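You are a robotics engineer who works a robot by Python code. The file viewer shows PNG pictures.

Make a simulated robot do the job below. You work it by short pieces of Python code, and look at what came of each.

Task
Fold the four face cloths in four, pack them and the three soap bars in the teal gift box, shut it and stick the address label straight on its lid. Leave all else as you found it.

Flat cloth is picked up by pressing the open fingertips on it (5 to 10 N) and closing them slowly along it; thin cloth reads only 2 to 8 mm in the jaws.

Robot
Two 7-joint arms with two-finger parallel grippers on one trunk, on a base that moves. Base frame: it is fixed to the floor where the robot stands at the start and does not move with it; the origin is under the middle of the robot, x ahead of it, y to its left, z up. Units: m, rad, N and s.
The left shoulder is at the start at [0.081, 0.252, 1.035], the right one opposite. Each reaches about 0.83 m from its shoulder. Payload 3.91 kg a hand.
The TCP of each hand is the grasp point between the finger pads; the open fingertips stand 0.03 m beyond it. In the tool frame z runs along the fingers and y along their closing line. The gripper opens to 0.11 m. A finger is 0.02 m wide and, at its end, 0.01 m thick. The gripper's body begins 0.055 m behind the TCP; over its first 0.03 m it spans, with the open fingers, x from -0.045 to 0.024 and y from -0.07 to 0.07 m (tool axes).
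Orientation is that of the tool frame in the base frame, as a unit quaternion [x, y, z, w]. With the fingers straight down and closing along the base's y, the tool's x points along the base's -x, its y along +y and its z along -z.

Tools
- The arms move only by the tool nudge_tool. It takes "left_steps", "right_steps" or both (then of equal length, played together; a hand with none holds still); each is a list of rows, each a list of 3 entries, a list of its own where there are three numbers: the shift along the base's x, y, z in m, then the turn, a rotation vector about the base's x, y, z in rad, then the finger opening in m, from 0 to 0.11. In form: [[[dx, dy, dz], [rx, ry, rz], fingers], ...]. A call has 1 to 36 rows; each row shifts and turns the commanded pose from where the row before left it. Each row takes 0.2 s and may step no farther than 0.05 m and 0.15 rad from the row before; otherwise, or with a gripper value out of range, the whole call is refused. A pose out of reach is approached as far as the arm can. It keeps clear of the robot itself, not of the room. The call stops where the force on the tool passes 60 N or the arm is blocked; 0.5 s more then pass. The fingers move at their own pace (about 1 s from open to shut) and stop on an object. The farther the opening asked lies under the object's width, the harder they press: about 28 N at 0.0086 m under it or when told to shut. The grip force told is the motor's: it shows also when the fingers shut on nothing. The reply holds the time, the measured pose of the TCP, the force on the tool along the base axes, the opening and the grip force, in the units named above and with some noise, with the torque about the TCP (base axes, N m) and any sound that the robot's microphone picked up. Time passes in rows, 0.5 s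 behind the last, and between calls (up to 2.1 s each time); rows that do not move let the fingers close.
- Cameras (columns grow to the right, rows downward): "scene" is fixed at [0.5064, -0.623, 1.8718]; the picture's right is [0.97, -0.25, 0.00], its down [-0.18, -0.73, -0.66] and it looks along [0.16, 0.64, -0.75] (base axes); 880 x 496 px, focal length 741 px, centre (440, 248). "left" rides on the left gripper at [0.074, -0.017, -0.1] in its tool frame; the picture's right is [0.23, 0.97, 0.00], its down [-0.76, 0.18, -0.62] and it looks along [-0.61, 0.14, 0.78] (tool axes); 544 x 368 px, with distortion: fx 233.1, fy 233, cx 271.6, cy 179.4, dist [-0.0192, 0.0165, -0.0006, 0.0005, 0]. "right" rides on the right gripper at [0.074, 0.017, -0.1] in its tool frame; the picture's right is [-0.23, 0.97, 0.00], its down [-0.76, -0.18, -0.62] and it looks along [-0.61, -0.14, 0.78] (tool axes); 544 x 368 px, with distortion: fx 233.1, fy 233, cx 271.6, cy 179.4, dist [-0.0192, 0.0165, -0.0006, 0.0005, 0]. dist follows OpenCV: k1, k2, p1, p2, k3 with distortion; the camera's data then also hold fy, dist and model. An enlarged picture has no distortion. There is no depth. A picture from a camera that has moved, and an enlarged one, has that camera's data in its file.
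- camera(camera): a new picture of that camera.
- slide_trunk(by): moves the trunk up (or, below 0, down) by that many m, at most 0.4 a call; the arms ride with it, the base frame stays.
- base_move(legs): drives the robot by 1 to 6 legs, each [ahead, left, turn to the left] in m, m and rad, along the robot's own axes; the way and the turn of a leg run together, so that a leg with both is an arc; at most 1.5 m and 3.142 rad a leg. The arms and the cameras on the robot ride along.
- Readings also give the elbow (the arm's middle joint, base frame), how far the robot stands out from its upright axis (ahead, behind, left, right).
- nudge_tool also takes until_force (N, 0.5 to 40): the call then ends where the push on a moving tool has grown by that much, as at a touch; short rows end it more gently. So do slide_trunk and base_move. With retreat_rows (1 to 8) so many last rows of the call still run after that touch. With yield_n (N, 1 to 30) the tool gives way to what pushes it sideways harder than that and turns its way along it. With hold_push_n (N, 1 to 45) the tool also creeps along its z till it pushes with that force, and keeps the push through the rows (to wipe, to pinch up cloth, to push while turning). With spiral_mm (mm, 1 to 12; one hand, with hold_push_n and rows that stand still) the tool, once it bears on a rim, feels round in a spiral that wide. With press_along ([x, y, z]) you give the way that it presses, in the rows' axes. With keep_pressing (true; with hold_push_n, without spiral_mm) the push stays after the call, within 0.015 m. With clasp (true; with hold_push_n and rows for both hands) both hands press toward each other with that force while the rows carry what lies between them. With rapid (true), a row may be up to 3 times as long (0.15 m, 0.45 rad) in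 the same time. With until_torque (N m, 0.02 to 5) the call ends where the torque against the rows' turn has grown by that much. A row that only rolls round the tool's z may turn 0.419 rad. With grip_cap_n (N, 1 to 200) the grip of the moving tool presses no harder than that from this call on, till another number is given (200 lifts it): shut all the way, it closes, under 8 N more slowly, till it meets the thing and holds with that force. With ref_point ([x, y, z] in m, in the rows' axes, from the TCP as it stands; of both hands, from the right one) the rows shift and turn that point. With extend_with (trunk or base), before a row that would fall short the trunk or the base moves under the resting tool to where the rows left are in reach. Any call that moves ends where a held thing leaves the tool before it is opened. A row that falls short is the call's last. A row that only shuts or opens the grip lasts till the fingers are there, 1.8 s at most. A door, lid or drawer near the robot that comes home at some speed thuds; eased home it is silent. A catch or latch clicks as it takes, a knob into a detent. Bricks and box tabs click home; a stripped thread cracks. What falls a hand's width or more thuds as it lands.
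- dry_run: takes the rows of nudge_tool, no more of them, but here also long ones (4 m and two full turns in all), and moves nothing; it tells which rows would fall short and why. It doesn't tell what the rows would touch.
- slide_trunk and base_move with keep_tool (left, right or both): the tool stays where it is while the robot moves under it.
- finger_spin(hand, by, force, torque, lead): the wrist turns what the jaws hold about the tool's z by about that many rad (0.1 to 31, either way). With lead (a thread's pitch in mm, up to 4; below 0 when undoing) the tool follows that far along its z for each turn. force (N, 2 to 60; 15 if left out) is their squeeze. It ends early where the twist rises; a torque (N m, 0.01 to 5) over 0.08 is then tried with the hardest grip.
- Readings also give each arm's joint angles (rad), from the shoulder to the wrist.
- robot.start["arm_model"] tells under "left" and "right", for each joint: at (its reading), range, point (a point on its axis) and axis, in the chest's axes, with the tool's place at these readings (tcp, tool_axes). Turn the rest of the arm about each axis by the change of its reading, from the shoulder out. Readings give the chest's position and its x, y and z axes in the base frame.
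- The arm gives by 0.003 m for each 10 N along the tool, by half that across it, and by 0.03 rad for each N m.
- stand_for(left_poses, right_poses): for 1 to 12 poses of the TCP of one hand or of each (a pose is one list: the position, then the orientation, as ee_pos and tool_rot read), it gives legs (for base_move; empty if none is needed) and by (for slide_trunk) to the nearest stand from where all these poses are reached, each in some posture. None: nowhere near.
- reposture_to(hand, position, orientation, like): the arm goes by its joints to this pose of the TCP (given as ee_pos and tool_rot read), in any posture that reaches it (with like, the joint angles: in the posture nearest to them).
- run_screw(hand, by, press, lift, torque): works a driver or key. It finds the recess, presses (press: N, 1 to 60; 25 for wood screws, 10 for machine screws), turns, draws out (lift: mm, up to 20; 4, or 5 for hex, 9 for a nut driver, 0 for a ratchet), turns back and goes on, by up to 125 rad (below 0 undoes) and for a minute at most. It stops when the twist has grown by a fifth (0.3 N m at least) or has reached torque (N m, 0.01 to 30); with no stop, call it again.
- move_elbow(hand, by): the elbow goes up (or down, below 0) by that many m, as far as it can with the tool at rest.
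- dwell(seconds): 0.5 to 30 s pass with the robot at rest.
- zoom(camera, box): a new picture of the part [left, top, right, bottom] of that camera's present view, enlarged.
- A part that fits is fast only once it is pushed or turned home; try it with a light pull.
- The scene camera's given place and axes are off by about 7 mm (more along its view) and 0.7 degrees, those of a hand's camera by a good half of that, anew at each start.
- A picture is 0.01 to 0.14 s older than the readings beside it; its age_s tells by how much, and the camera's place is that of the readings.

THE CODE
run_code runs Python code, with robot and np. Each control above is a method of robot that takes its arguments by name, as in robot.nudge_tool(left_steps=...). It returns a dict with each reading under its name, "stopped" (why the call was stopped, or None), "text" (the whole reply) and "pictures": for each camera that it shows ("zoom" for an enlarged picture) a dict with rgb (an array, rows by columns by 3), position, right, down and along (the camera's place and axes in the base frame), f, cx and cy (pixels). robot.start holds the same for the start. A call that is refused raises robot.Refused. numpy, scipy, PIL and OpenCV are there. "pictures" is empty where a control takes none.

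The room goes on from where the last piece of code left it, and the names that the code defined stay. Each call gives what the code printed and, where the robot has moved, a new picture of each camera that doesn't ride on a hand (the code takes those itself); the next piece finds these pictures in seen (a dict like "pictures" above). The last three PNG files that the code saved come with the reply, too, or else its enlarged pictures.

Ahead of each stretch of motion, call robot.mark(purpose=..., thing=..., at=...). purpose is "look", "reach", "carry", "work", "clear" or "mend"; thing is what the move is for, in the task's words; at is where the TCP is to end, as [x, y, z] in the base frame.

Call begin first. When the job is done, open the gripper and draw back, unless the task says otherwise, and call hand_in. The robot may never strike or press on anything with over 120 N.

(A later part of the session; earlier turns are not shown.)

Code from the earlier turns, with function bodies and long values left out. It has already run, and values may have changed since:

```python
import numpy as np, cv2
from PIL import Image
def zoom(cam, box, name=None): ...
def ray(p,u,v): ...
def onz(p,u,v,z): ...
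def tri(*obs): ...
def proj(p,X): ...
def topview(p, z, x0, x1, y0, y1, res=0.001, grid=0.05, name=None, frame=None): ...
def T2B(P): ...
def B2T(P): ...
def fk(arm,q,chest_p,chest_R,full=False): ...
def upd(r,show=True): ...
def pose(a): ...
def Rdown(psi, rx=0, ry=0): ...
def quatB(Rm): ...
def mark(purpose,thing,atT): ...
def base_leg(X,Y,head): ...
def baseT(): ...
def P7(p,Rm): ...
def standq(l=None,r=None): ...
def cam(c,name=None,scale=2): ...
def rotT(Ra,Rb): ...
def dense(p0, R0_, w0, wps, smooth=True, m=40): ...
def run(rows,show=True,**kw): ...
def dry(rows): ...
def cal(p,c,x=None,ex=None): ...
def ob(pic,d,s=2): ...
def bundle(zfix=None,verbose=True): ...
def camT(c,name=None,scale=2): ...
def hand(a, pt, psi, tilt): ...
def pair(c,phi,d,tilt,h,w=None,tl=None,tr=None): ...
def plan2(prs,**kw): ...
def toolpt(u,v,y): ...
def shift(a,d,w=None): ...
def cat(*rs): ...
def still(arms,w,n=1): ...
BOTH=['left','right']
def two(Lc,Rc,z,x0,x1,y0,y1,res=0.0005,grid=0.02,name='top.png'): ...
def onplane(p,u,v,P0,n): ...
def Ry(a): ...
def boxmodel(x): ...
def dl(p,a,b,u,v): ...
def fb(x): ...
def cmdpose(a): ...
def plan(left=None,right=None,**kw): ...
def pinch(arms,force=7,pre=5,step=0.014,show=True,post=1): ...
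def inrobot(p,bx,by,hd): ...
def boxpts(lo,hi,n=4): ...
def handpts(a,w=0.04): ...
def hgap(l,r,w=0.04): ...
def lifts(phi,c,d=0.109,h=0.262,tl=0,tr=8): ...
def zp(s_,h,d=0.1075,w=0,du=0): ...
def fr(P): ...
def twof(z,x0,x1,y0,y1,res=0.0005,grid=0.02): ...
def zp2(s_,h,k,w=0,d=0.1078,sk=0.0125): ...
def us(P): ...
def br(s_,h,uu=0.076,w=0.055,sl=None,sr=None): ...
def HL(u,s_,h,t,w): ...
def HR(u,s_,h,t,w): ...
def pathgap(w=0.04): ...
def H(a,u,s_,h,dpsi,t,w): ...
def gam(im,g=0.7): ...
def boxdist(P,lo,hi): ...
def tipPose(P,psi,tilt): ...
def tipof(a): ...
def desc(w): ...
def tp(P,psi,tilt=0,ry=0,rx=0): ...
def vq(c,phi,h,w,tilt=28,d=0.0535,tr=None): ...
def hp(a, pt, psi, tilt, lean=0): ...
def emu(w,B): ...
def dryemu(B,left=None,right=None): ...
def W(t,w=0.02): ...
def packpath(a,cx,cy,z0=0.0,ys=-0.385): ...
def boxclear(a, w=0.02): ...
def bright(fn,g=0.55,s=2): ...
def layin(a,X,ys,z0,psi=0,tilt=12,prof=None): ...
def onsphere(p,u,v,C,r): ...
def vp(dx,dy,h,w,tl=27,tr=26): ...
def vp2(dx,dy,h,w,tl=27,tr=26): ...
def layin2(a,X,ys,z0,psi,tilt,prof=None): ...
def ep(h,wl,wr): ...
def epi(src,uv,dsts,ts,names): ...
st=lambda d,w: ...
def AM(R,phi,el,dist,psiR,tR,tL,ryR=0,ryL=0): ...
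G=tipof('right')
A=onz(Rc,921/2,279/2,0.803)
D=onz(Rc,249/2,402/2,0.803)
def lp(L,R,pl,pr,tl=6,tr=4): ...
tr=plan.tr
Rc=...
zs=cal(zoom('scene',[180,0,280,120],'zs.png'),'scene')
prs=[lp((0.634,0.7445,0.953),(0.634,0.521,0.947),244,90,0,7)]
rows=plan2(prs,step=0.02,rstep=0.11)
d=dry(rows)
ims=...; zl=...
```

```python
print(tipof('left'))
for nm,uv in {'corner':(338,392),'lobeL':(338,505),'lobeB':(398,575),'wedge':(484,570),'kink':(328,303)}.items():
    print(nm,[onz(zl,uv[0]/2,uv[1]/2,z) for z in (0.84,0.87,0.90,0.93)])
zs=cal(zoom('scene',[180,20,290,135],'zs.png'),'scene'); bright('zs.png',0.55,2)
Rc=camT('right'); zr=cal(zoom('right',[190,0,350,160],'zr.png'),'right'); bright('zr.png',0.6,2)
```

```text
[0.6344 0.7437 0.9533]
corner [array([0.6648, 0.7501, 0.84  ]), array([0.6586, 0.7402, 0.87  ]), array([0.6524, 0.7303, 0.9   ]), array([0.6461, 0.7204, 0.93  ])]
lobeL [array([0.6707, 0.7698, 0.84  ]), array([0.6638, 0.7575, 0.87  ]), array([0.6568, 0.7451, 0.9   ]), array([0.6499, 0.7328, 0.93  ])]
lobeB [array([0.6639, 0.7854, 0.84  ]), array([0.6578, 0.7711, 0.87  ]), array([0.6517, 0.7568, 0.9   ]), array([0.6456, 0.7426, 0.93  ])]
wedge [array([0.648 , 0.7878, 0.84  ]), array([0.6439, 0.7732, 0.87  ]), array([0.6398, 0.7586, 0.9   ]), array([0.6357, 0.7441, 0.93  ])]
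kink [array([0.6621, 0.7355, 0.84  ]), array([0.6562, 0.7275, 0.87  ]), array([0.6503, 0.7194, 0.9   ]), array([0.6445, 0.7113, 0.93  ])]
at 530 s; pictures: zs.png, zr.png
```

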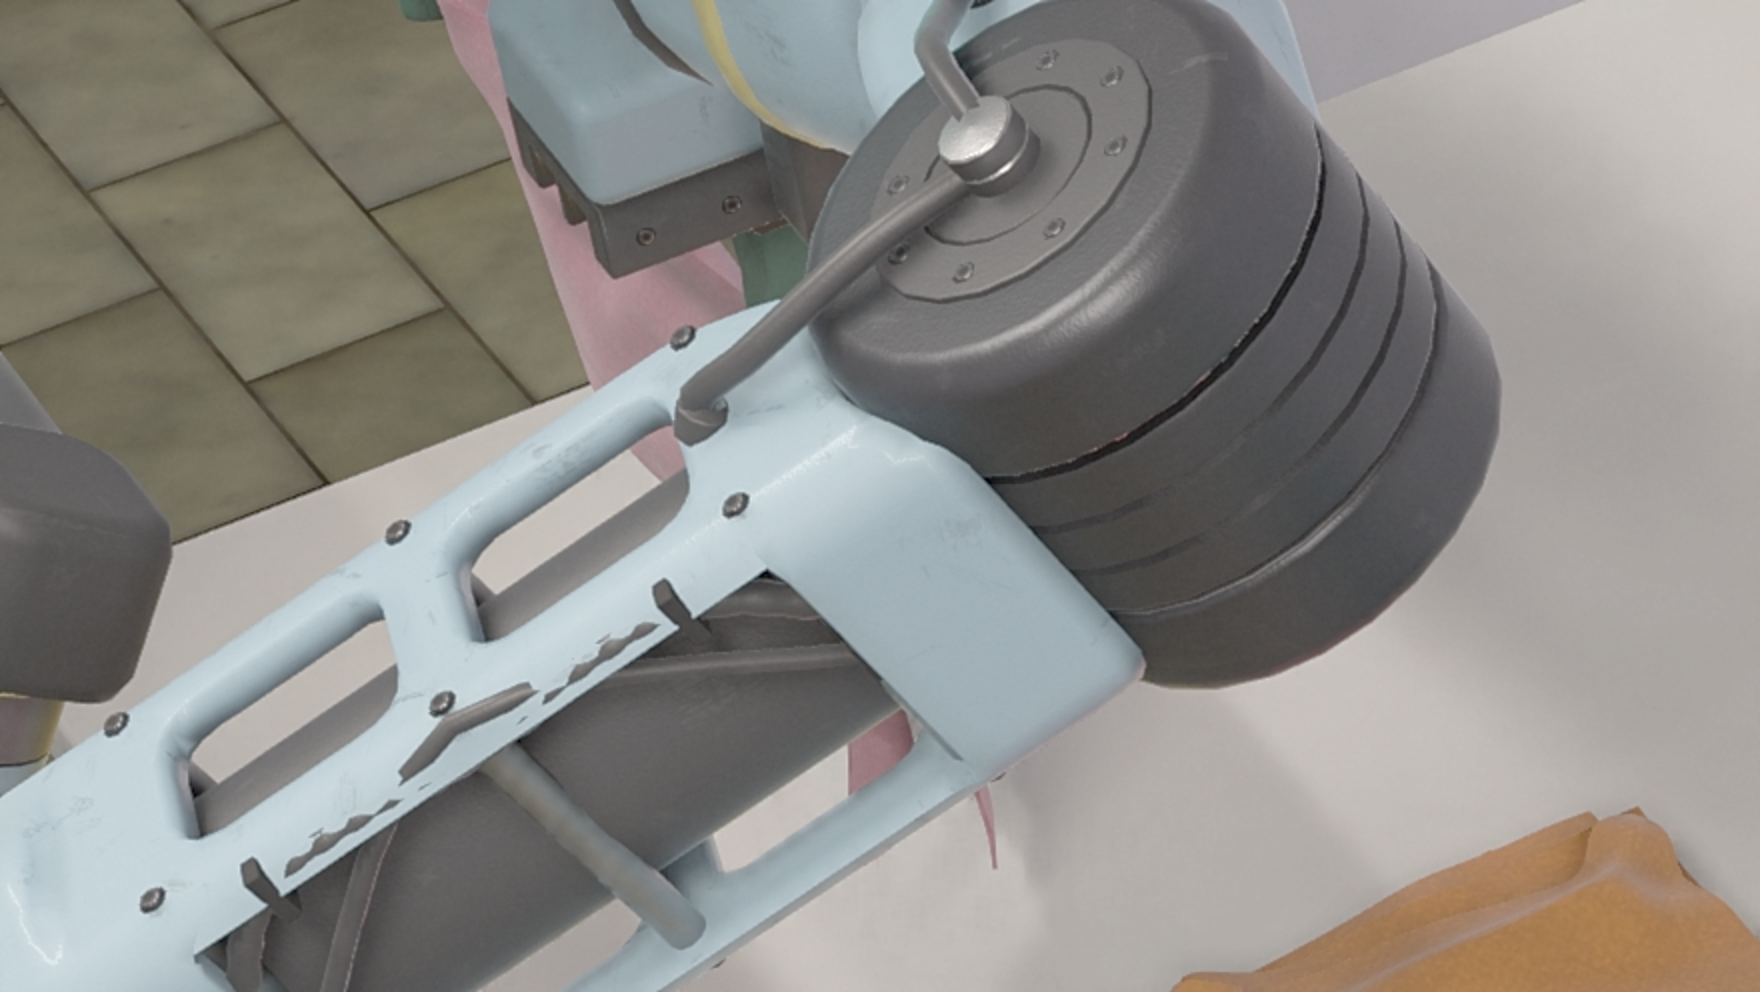

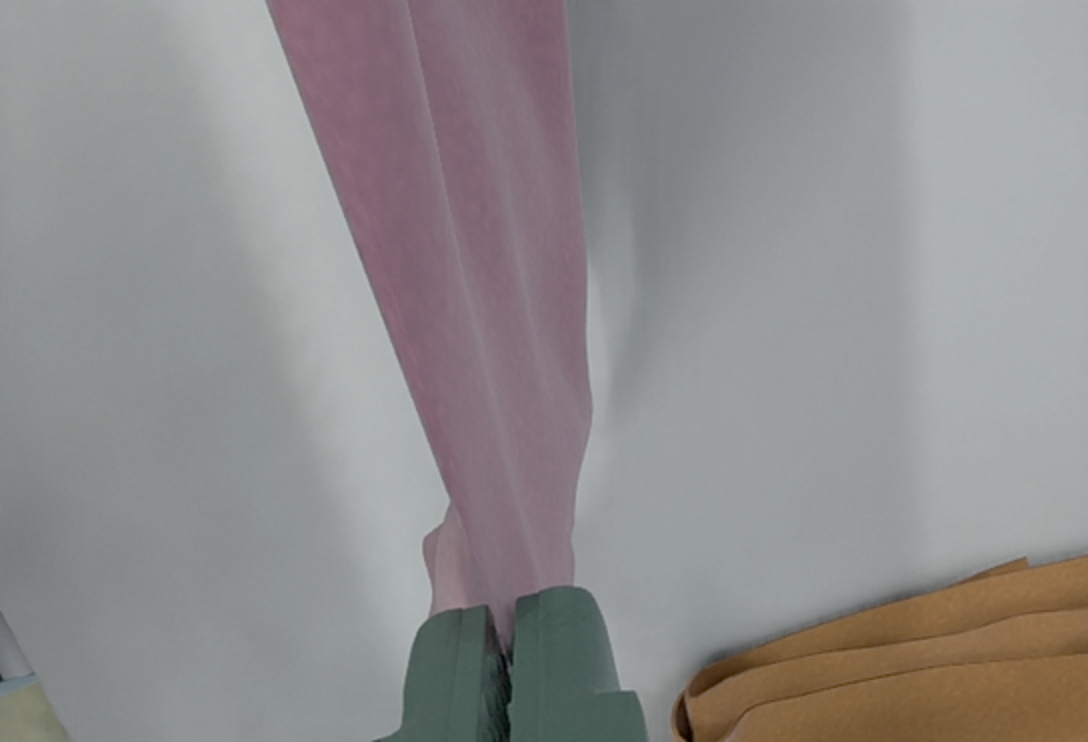

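```python
prof=[(0.018,0.119),(0.055,0.088),(0.10,0.045),(0.132,0.016),(0.145,0.008)]
prs=[lp((0.632+dx,0.7425,0.8065+h-0.002),(0.632+dx,0.521,0.801+h),ps,90,0,7) for (dx,h),ps in zip(prof,(245,248,254,260,263))]
rows=plan2(prs,step=0.025); d=dry(rows); print(pathgap(0.0))
if 'every row' in d['text']:
    mark('work','pink face cloth',prs[-1][1][0]); run(rows)
    Lc=camT('left','l.png'); Rc=camT('right','r.png')
```

```text
DRY 10 rows: every row is in reach
[0.033 0.032 0.031 0.03  0.03  0.029 0.029 0.03  0.031 0.03  0.031]
t=532.1 stopped=None
 l T=[0.7763 0.743  0.8421] z=[-0. -0. -1.] x=[-0.12 -0.99  0.  ] w=0.0032 g=5.2 F=[-0.4 -2.4  1.9] elb=[0.58 0.98 1.06] q=[ 2.26  0.7  -1.73  1.67 -1.5   1.47 -0.74]
 r T=[0.7764 0.5178 0.8388] z=[-0.    0.12 -0.99] x=[0.   0.99 0.12] w=0.0022 g=28.5 F=[-0.   1.5  1. ] elb=[0.63 0.23 1.08] q=[ 2.32  0.23 -1.84  1.44 -1.33  1.26 -0.43]
 | left joints allow a turn about the tool's z of: [2.269, -3.665] | right joints allow a turn about the tool's z of: [3.84, -2.443]
at 532 s; pictures: scene, l.png, r.png
```

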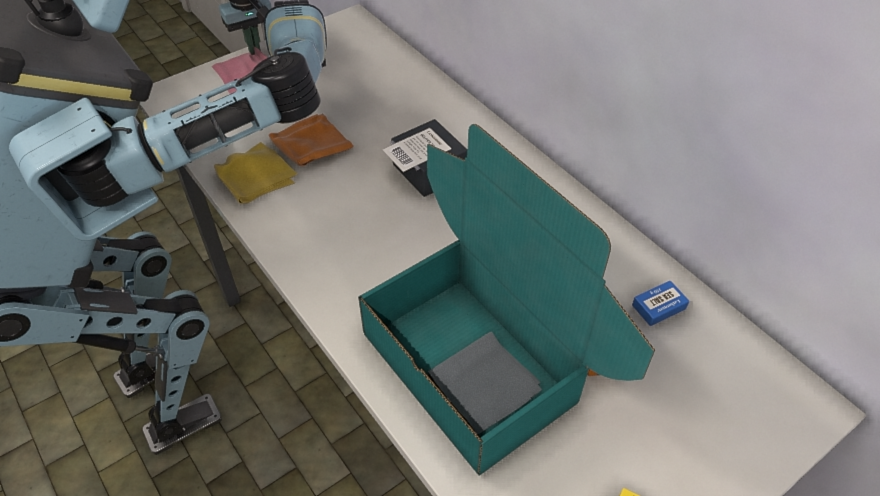

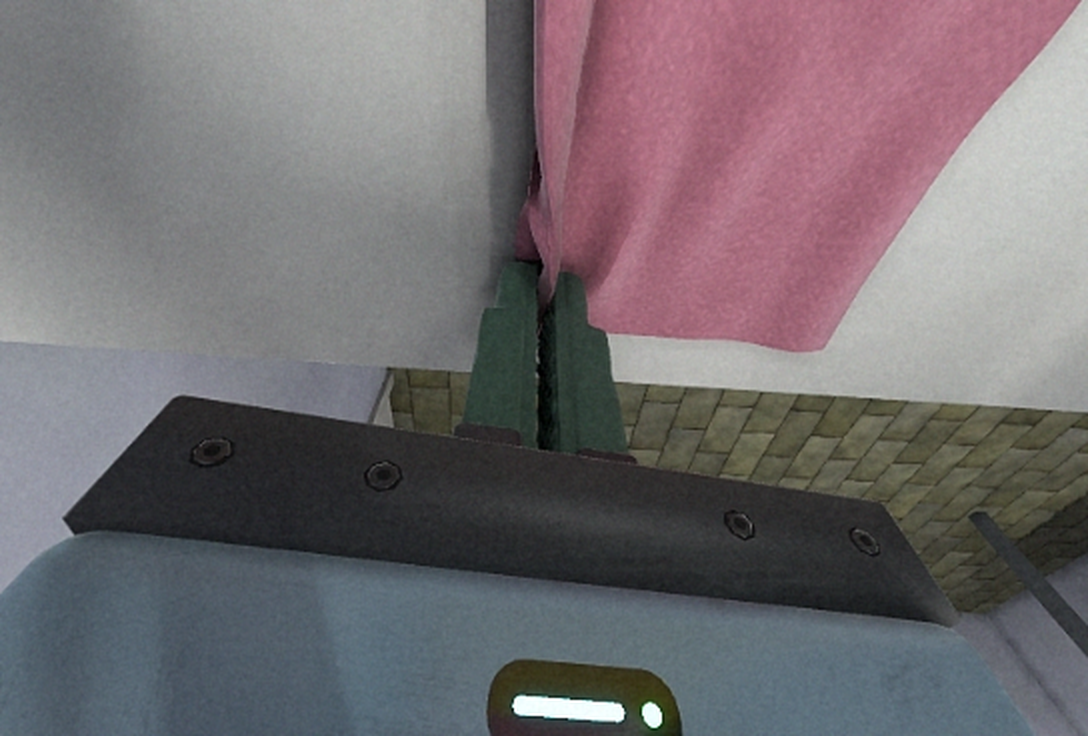

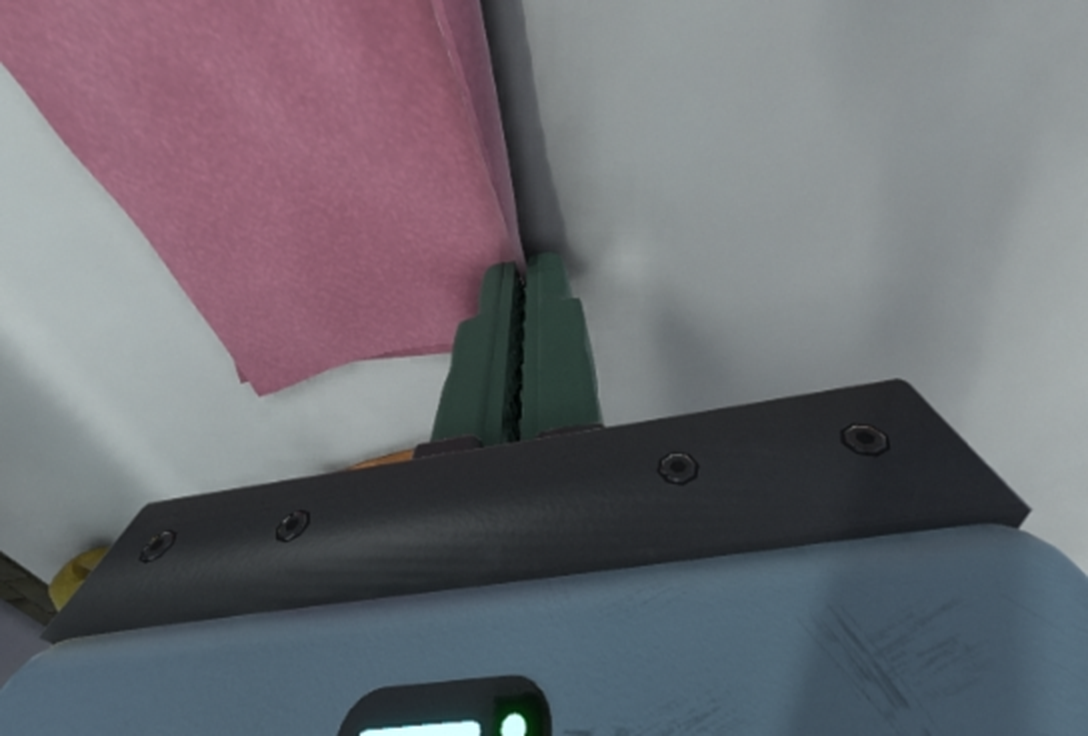

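```python
p0=(W(tp((0.786,0.7425,0.822),263,0),0.024),W(tp((0.786,0.521,0.818),90,7),0.024))
p1=(W(tp((0.795,0.7425,0.85),260,3),0.03),W(tp((0.79,0.521,0.845),86,8),0.03))
p2=pair((0.75,0.631),48,0.095,16,0.07,0.04); p3=pair((0.722,0.631),0,0.053,28,0.06,0.04)
mv=plan2([p0,p1,p2,p3],step=0.03,rstep=0.13)
for k in mv: mv[k]=[[r[0],r[1],max(r[2],0.022)] for r in mv[k]]
rows=cat(still(BOTH,0.022,1),mv); d=dry(rows); print(pathgap(0.04))
if 'every row' in d['text']:
    mark('reach','pink face cloth',p3[1][0]); run(rows)
    Lc=camT('left','l.png'); Rc=camT('right','r.png'); two(Lc,Rc,0.804,0.62,0.84,0.47,0.80,res=0.0005)
```

```text
DRY 16 rows: every row is in reach
[0.031 0.031 0.04  0.044 0.042 0.041 0.041 0.044 0.044 0.043 0.041 0.039
 0.037 0.036 0.034 0.034]
t=540.6 stopped=None
 l T=[0.78   0.6305 0.8981] z=[-0.47 -0.   -0.89] x=[-0.89 -0.    0.47] w=0.0394 g=0.0 F=[0.5 1.1 0.2] elb=[0.63 0.83 1.07] q=[ 2.26  0.23 -1.67  1.03 -1.09  1.88 -2.28]
 r T=[0.6641 0.6308 0.8922] z=[ 0.47 -0.   -0.88] x=[0.88 0.   0.47] w=0.0400 g=0.0 F=[ 0.1 -0.7  0.3] elb=[0.6  0.35 1.18] q=[ 2.63 -0.12 -1.88  1.8  -1.66  1.27  1.92]
 | left joints allow a turn about the tool's z of: [0.698, -5.585] | right joints allow a turn about the tool's z of: [1.047, -4.887]
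at 541 s; pictures: scene, l.png, r.png, top.png
```

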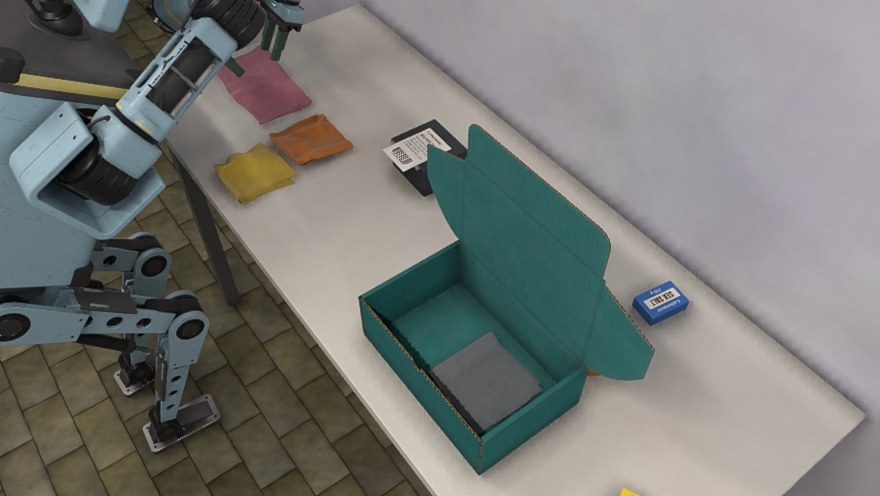

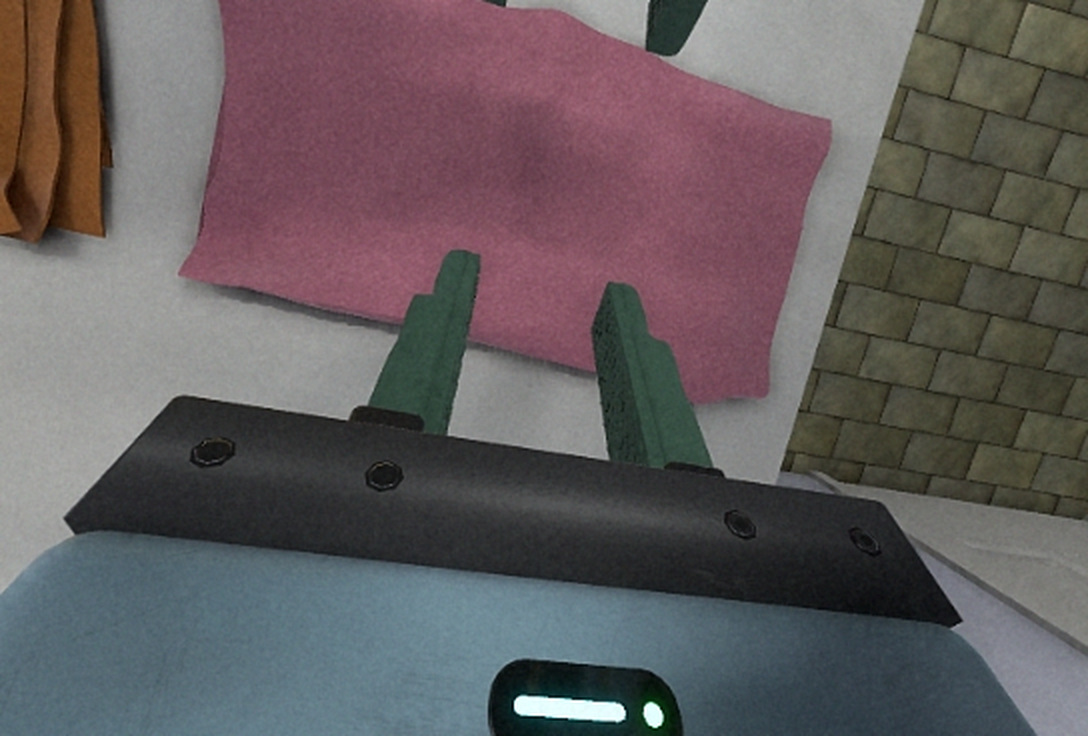

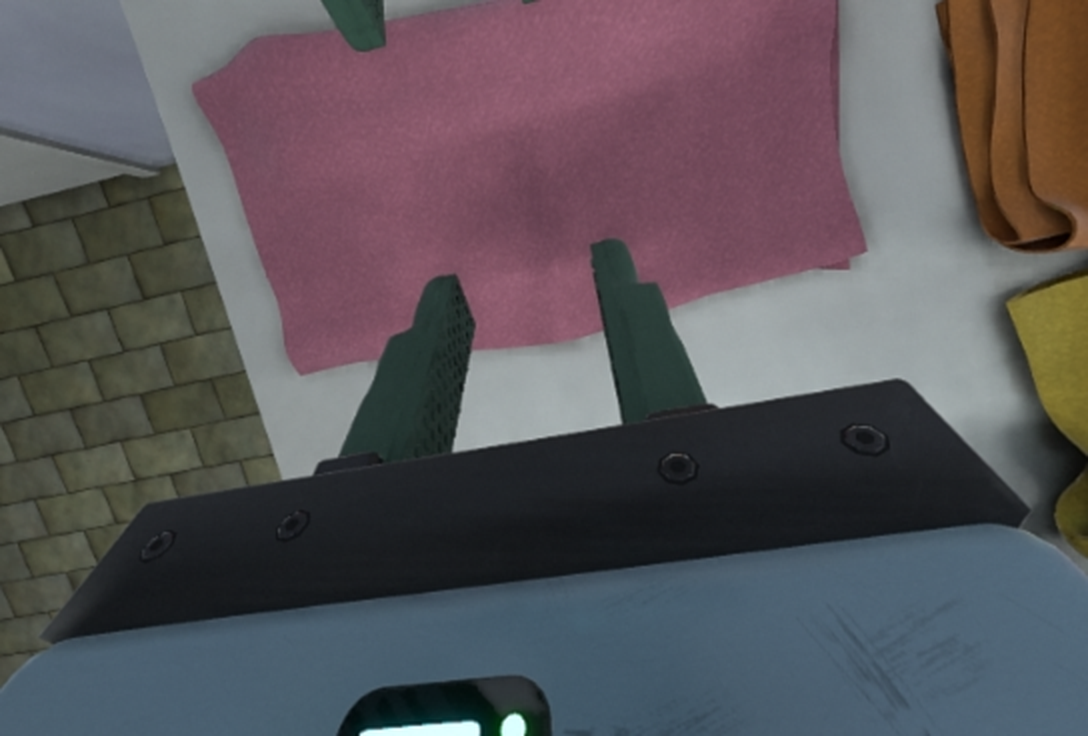

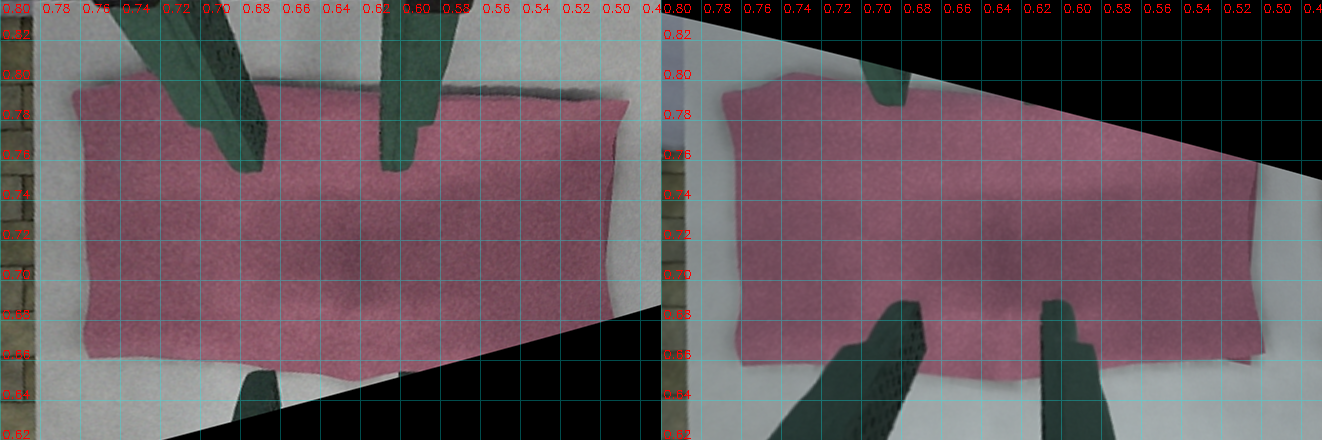

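```python
def vv(dx,dy,h,w,tl=27,tr=26,sq=0):
    l=hand('left',[0.7735+dx-sq,0.626+dy,h],180,tl); r=hand('right',[0.6725+dx+sq,0.6315+dy,h],0,tr)
    return (*l,w),(*r,w)
rows=plan2([vv(0,0,0.03,0.04),vv(0,0,0.008,0.04)],step=0.025); d=dry(rows); print(pathgap(0.04))
if 'every row' in d['text']:
    mark('reach','pink face cloth',vv(0,0,0.008,0.04)[1][0]); run(rows,show=False)
    mark('work','pink face cloth',vv(0,0,0.0,0.04)[1][0]); pinch(BOTH,force=8)
    Lc=camT('left','l.png'); Rc=camT('right','r.png')
```

```text
DRY 4 rows: every row is in reach
[0.032 0.027 0.021 0.021 0.021]
t=549.3 stopped=None
 l T=[0.7784 0.6252 0.8385] z=[-0.46 -0.   -0.89] x=[-0.89  0.    0.46] w=0.0038 g=3.7 F=[-0.7  0.8  8.4] elb=[0.63 0.83 1.03] q=[ 2.16  0.22 -1.69  1.04 -1.16  1.8  -2.31]
 r T=[0.6684 0.6313 0.8313] z=[ 0.45  0.   -0.89] x=[0.89 0.   0.45] w=0.0027 g=4.6 F=[-0.2 -1.5  8.9] elb=[0.61 0.36 1.14] q=[ 2.51 -0.15 -1.97  1.77 -1.77  1.22  1.97]
 | left joints allow a turn about the tool's z of: [0.698, -5.585] | right joints allow a turn about the tool's z of: [1.047, -1.047]
at 549 s; pictures: scene, l.png, r.png
```

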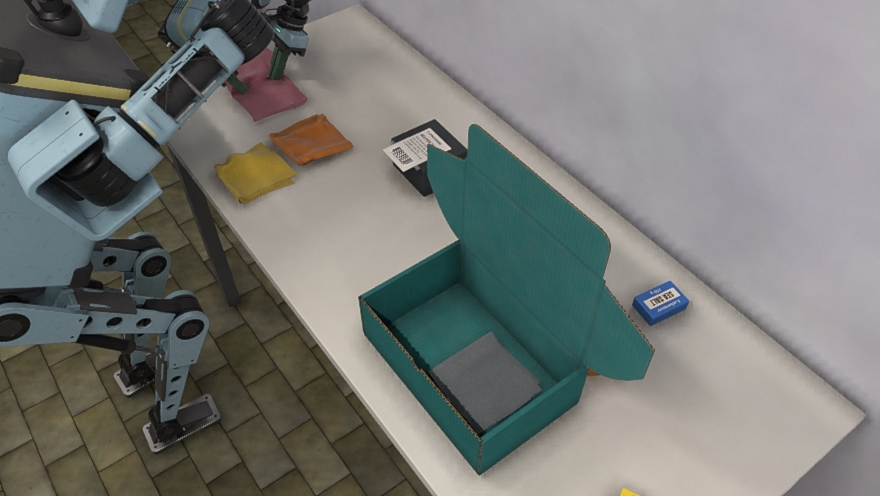

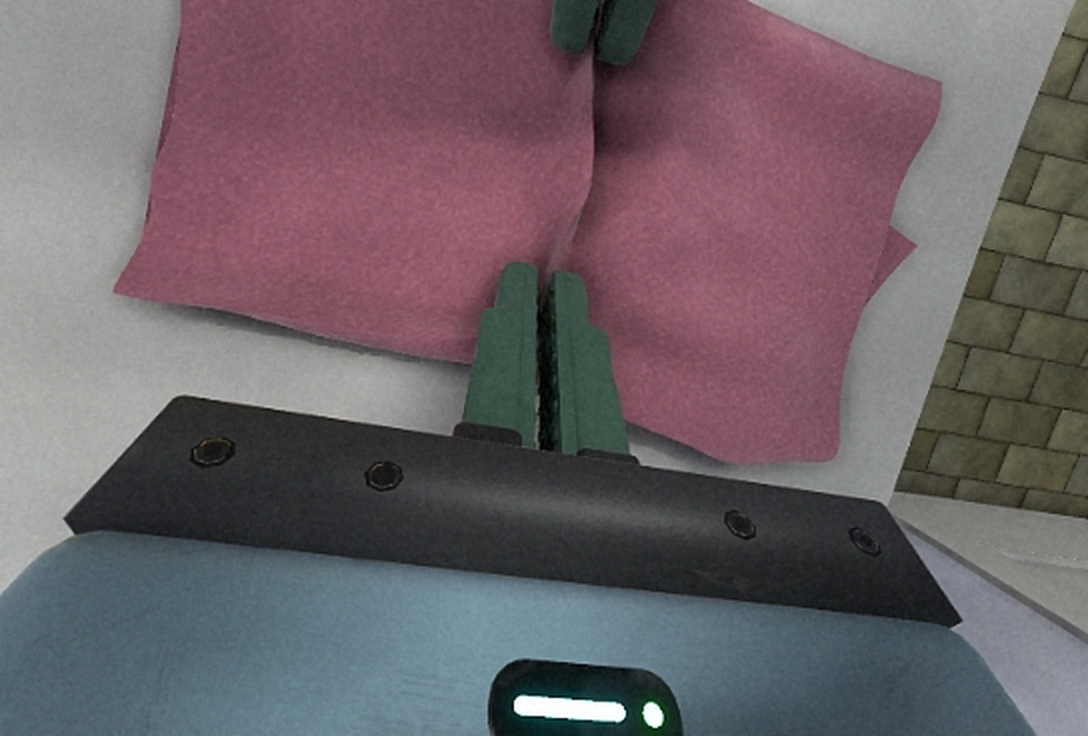

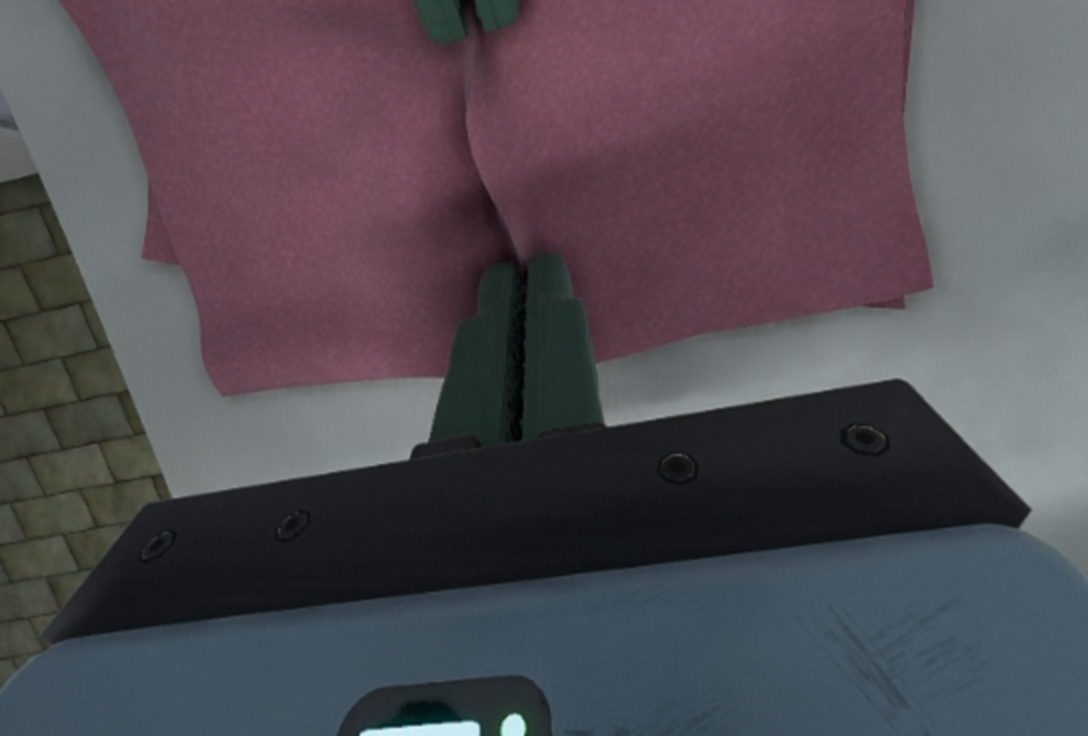

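```python
print(tri((Lc,916/2,245/2),(Rc,143/2,258/2)))
two(Lc,Rc,0.803,0.63,0.82,0.60,0.80,res=0.0003); bright('top.png',0.6,1)
zl=cal(zoom('left',[330,20,500,250],'zl.png'),'left'); bright('zl.png',0.6,2)
zs=cal(zoom('scene',[200,30,330,125],'zs.png'),'scene'); bright('zs.png',0.7,2)
```

```text
(array([0.7184, 0.7666, 0.7959]), [0.0011, 0.0011])
at 549 s; pictures: top.png, zl.png, zs.png
```

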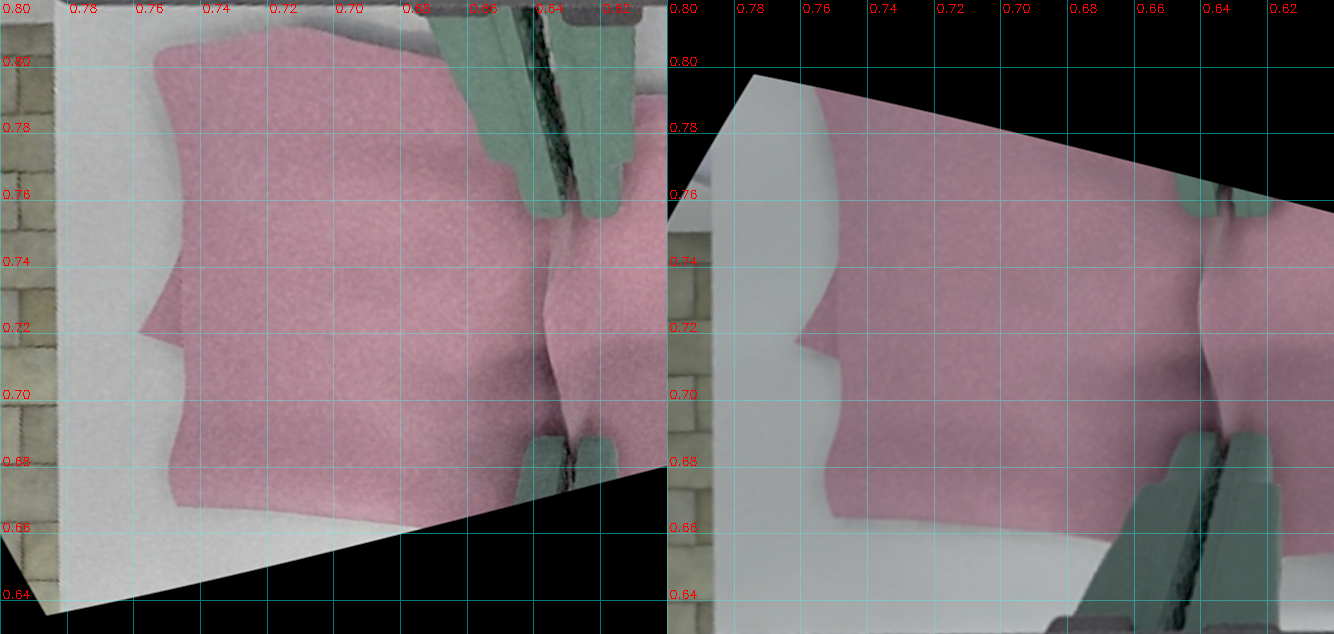

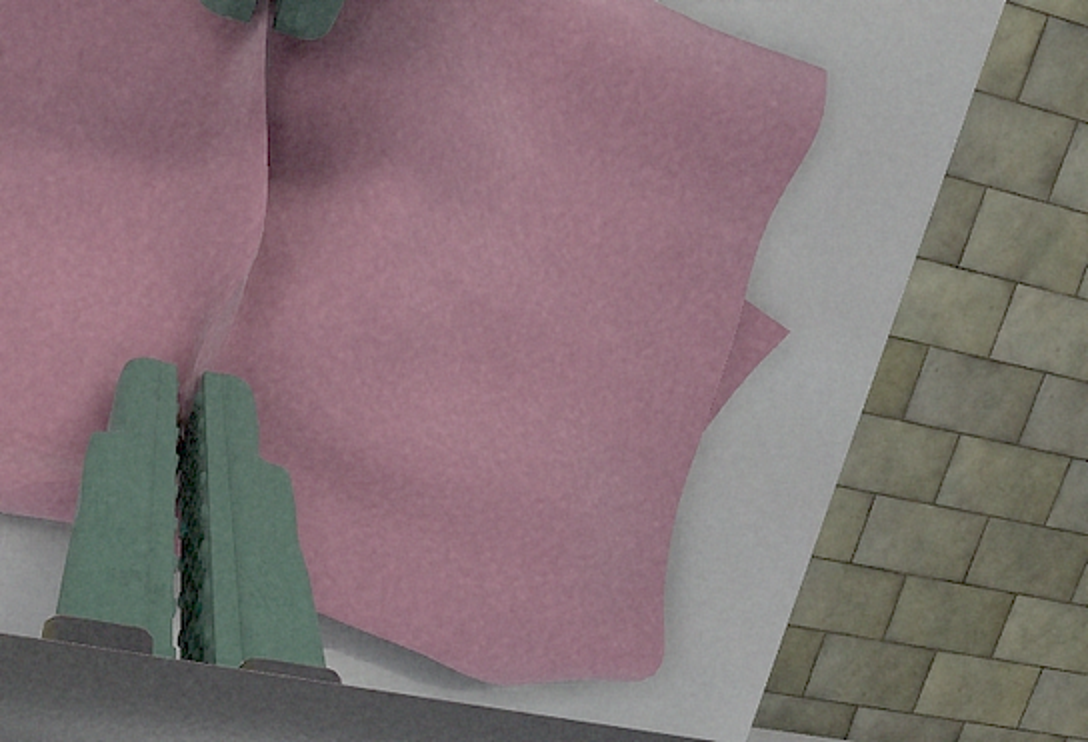

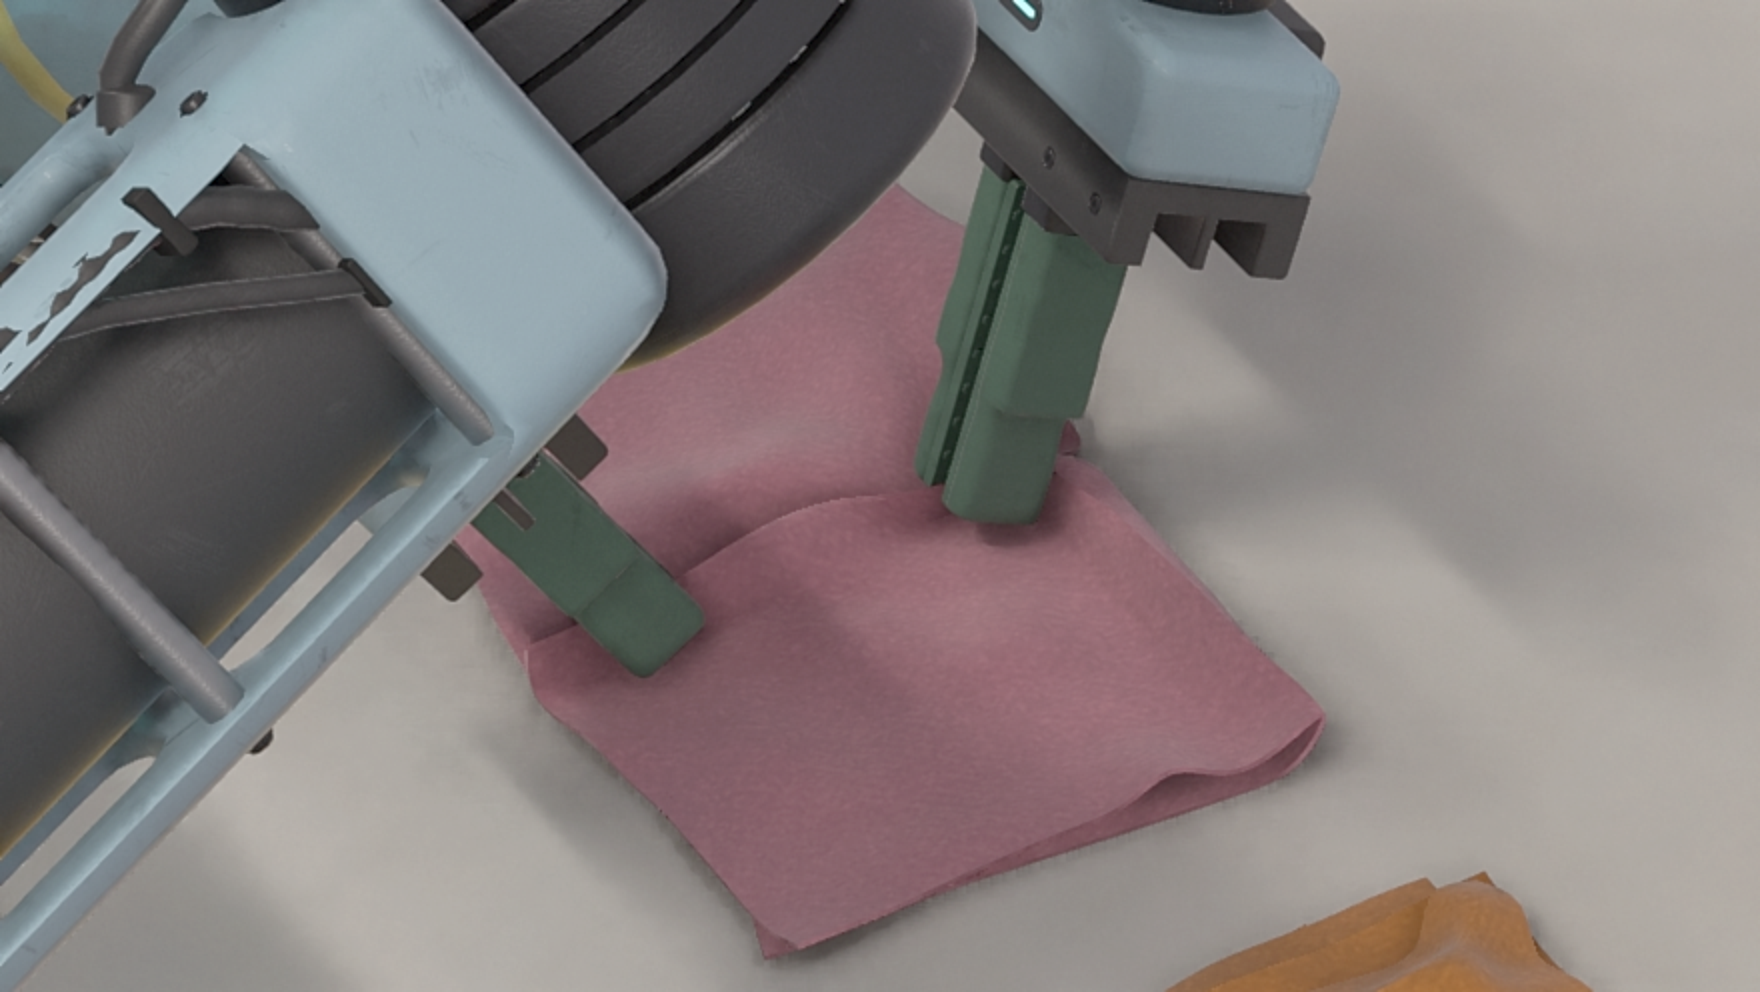

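```python
a1=hand('right',[0.6725,0.6315,0.006],0,28); a2=hand('right',[0.681,0.6315,0.018],0,32); a3=hand('right',[0.691,0.6315,0.008],0,34)
mv=plan(right=[W(a1,0.03),W(a2,0.042),W(a3,0.042)],step=0.012,rstep=0.08)
mv['right_steps']=[[r[0],r[1],max(r[2],0.025)] for r in mv['right_steps']]
rows=cat(still(['right'],0.02,1),mv); d=dry(rows); print(pathgap(0.04))
if 'every row' in d['text']:
    mark('mend','pink face cloth',a3[0]); run(rows,show=False)
    pinch(['right'],force=8)
    Lc=camT('left','l.png'); Rc=camT('right','r.png')
```

```text
DRY 6 rows: every row is in reach
[0.023 0.025 0.029 0.032 0.03  0.027]
t=558.7 stopped=None
 l T=[0.7784 0.6252 0.8385] z=[-0.46 -0.   -0.89] x=[-0.89  0.    0.46] w=0.0038 g=4.0 F=[-0.9  1.   9.1] elb=[0.63 0.83 1.03] q=[ 2.16  0.22 -1.69  1.04 -1.16  1.8  -2.31]
 r T=[0.6812 0.6308 0.8307] z=[ 0.56  0.   -0.83] x=[ 0.83 -0.01  0.56] w=0.0041 g=7.5 F=[ 1.  -1.   6.2] elb=[0.61 0.36 1.14] q=[ 2.52 -0.18 -2.01  1.79 -1.9   1.24  2.07]
 | right joints allow a turn about the tool's z of: [1.571, 0.0]
at 559 s; pictures: scene, l.png, r.png
```

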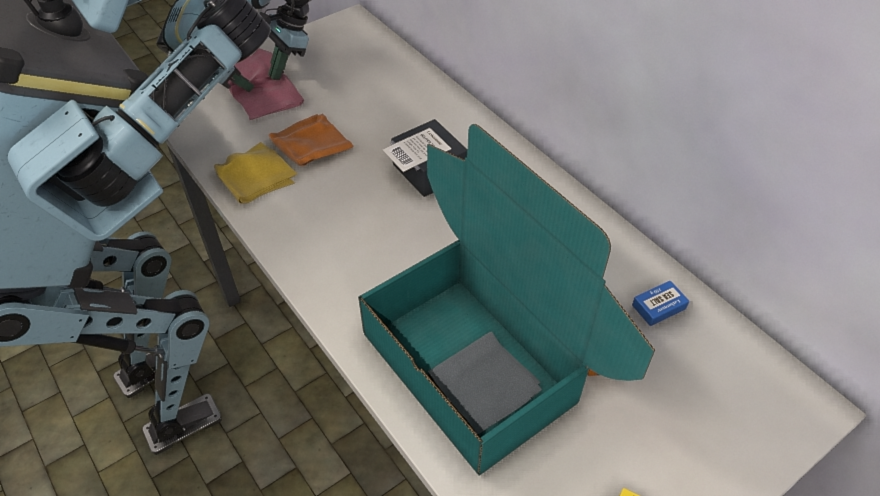

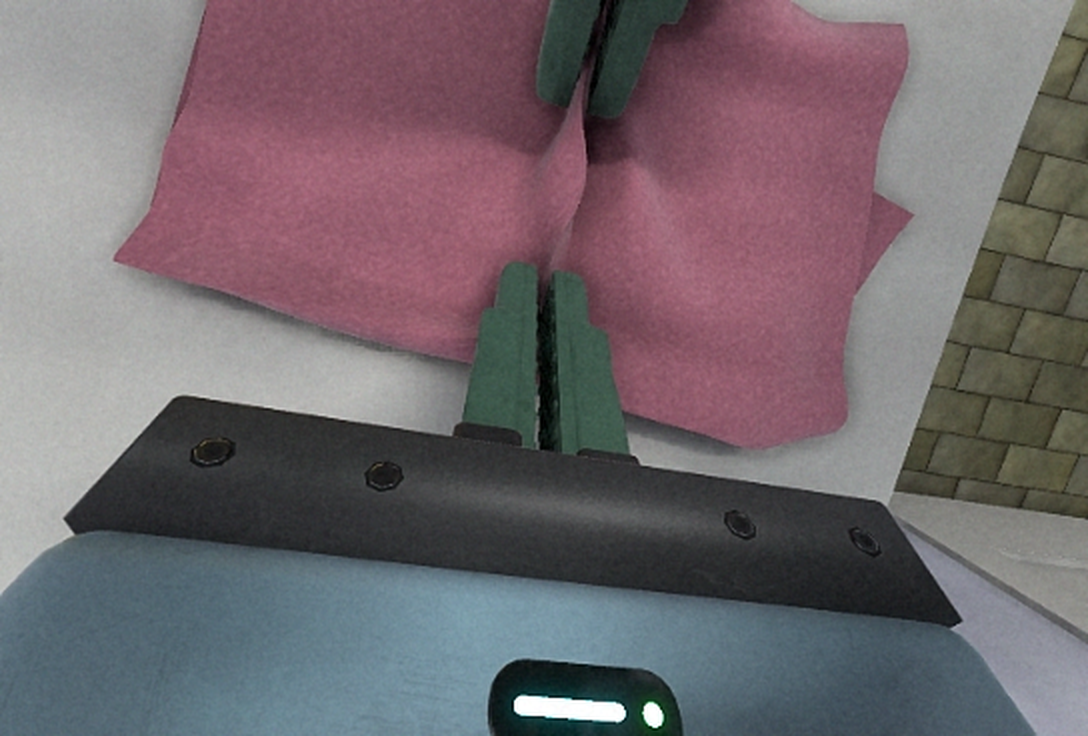

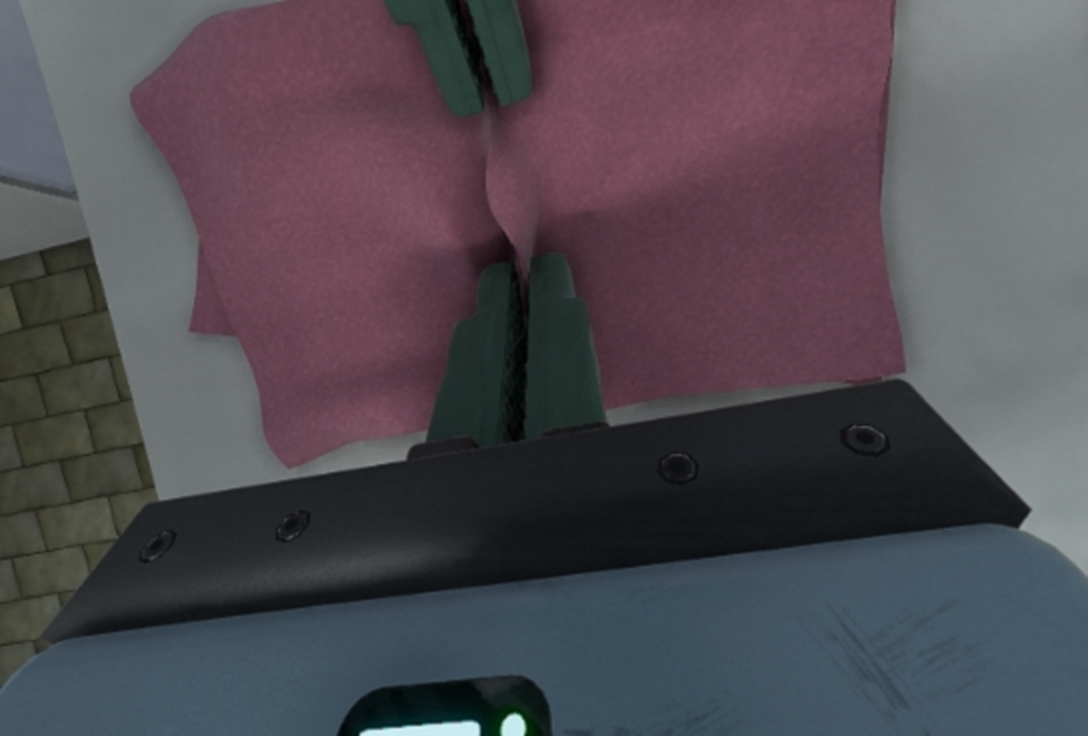

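```python
def vv(dx,dy,h,w,tl=27,tr=34,sq=0.001):
    l=hand('left',[0.7735+dx-sq,0.626+dy,h],180,tl); r=hand('right',[0.691+dx+sq,0.6315+dy,h],0,tr)
    return (*l,w),(*r,w)
prs=[vv(0.002,0,0.03,0),vv(0.01,0.006,0.10,0),vv(0.016,0.025,0.145,0)]
rows=plan2(prs,step=0.025); d=dry(rows); print(pathgap(0.0))
if 'every row' in d['text']:
    mark('work','pink face cloth',prs[-1][1][0]); run(rows)
    Lc=camT('left','l.png'); Rc=camT('right','r.png'); zs=cal(zoom('scene',[200,0,340,125],'zs.png'),'scene'); bright('zs.png',0.7,2)
```

```text
DRY 8 rows: every row is in reach
[0.027 0.026 0.024 0.023 0.024 0.024 0.024 0.024 0.024]
t=560.8 stopped=None
 l T=[0.7931 0.6522 0.9834] z=[-0.45 -0.   -0.89] x=[-0.89  0.    0.45] w=0.0022 g=28.5 F=[0.4 1.  0. ] elb=[0.62 0.82 1.13] q=[ 2.47  0.2  -1.83  0.91 -0.9   1.97 -2.4 ]
 r T=[0.6999 0.6566 0.9753] z=[ 0.55 -0.01 -0.83] x=[0.83 0.   0.55] w=0.0038 g=6.8 F=[-0.1 -0.7 -0.1] elb=[0.59 0.35 1.19] q=[ 2.66 -0.14 -1.73  1.61 -1.66  1.43  1.76]
 | left joints allow a turn about the tool's z of: [0.524, -5.585] | right joints allow a turn about the tool's z of: [1.222, -4.712]
at 562 s; pictures: scene, l.png, r.png, zs.png
```

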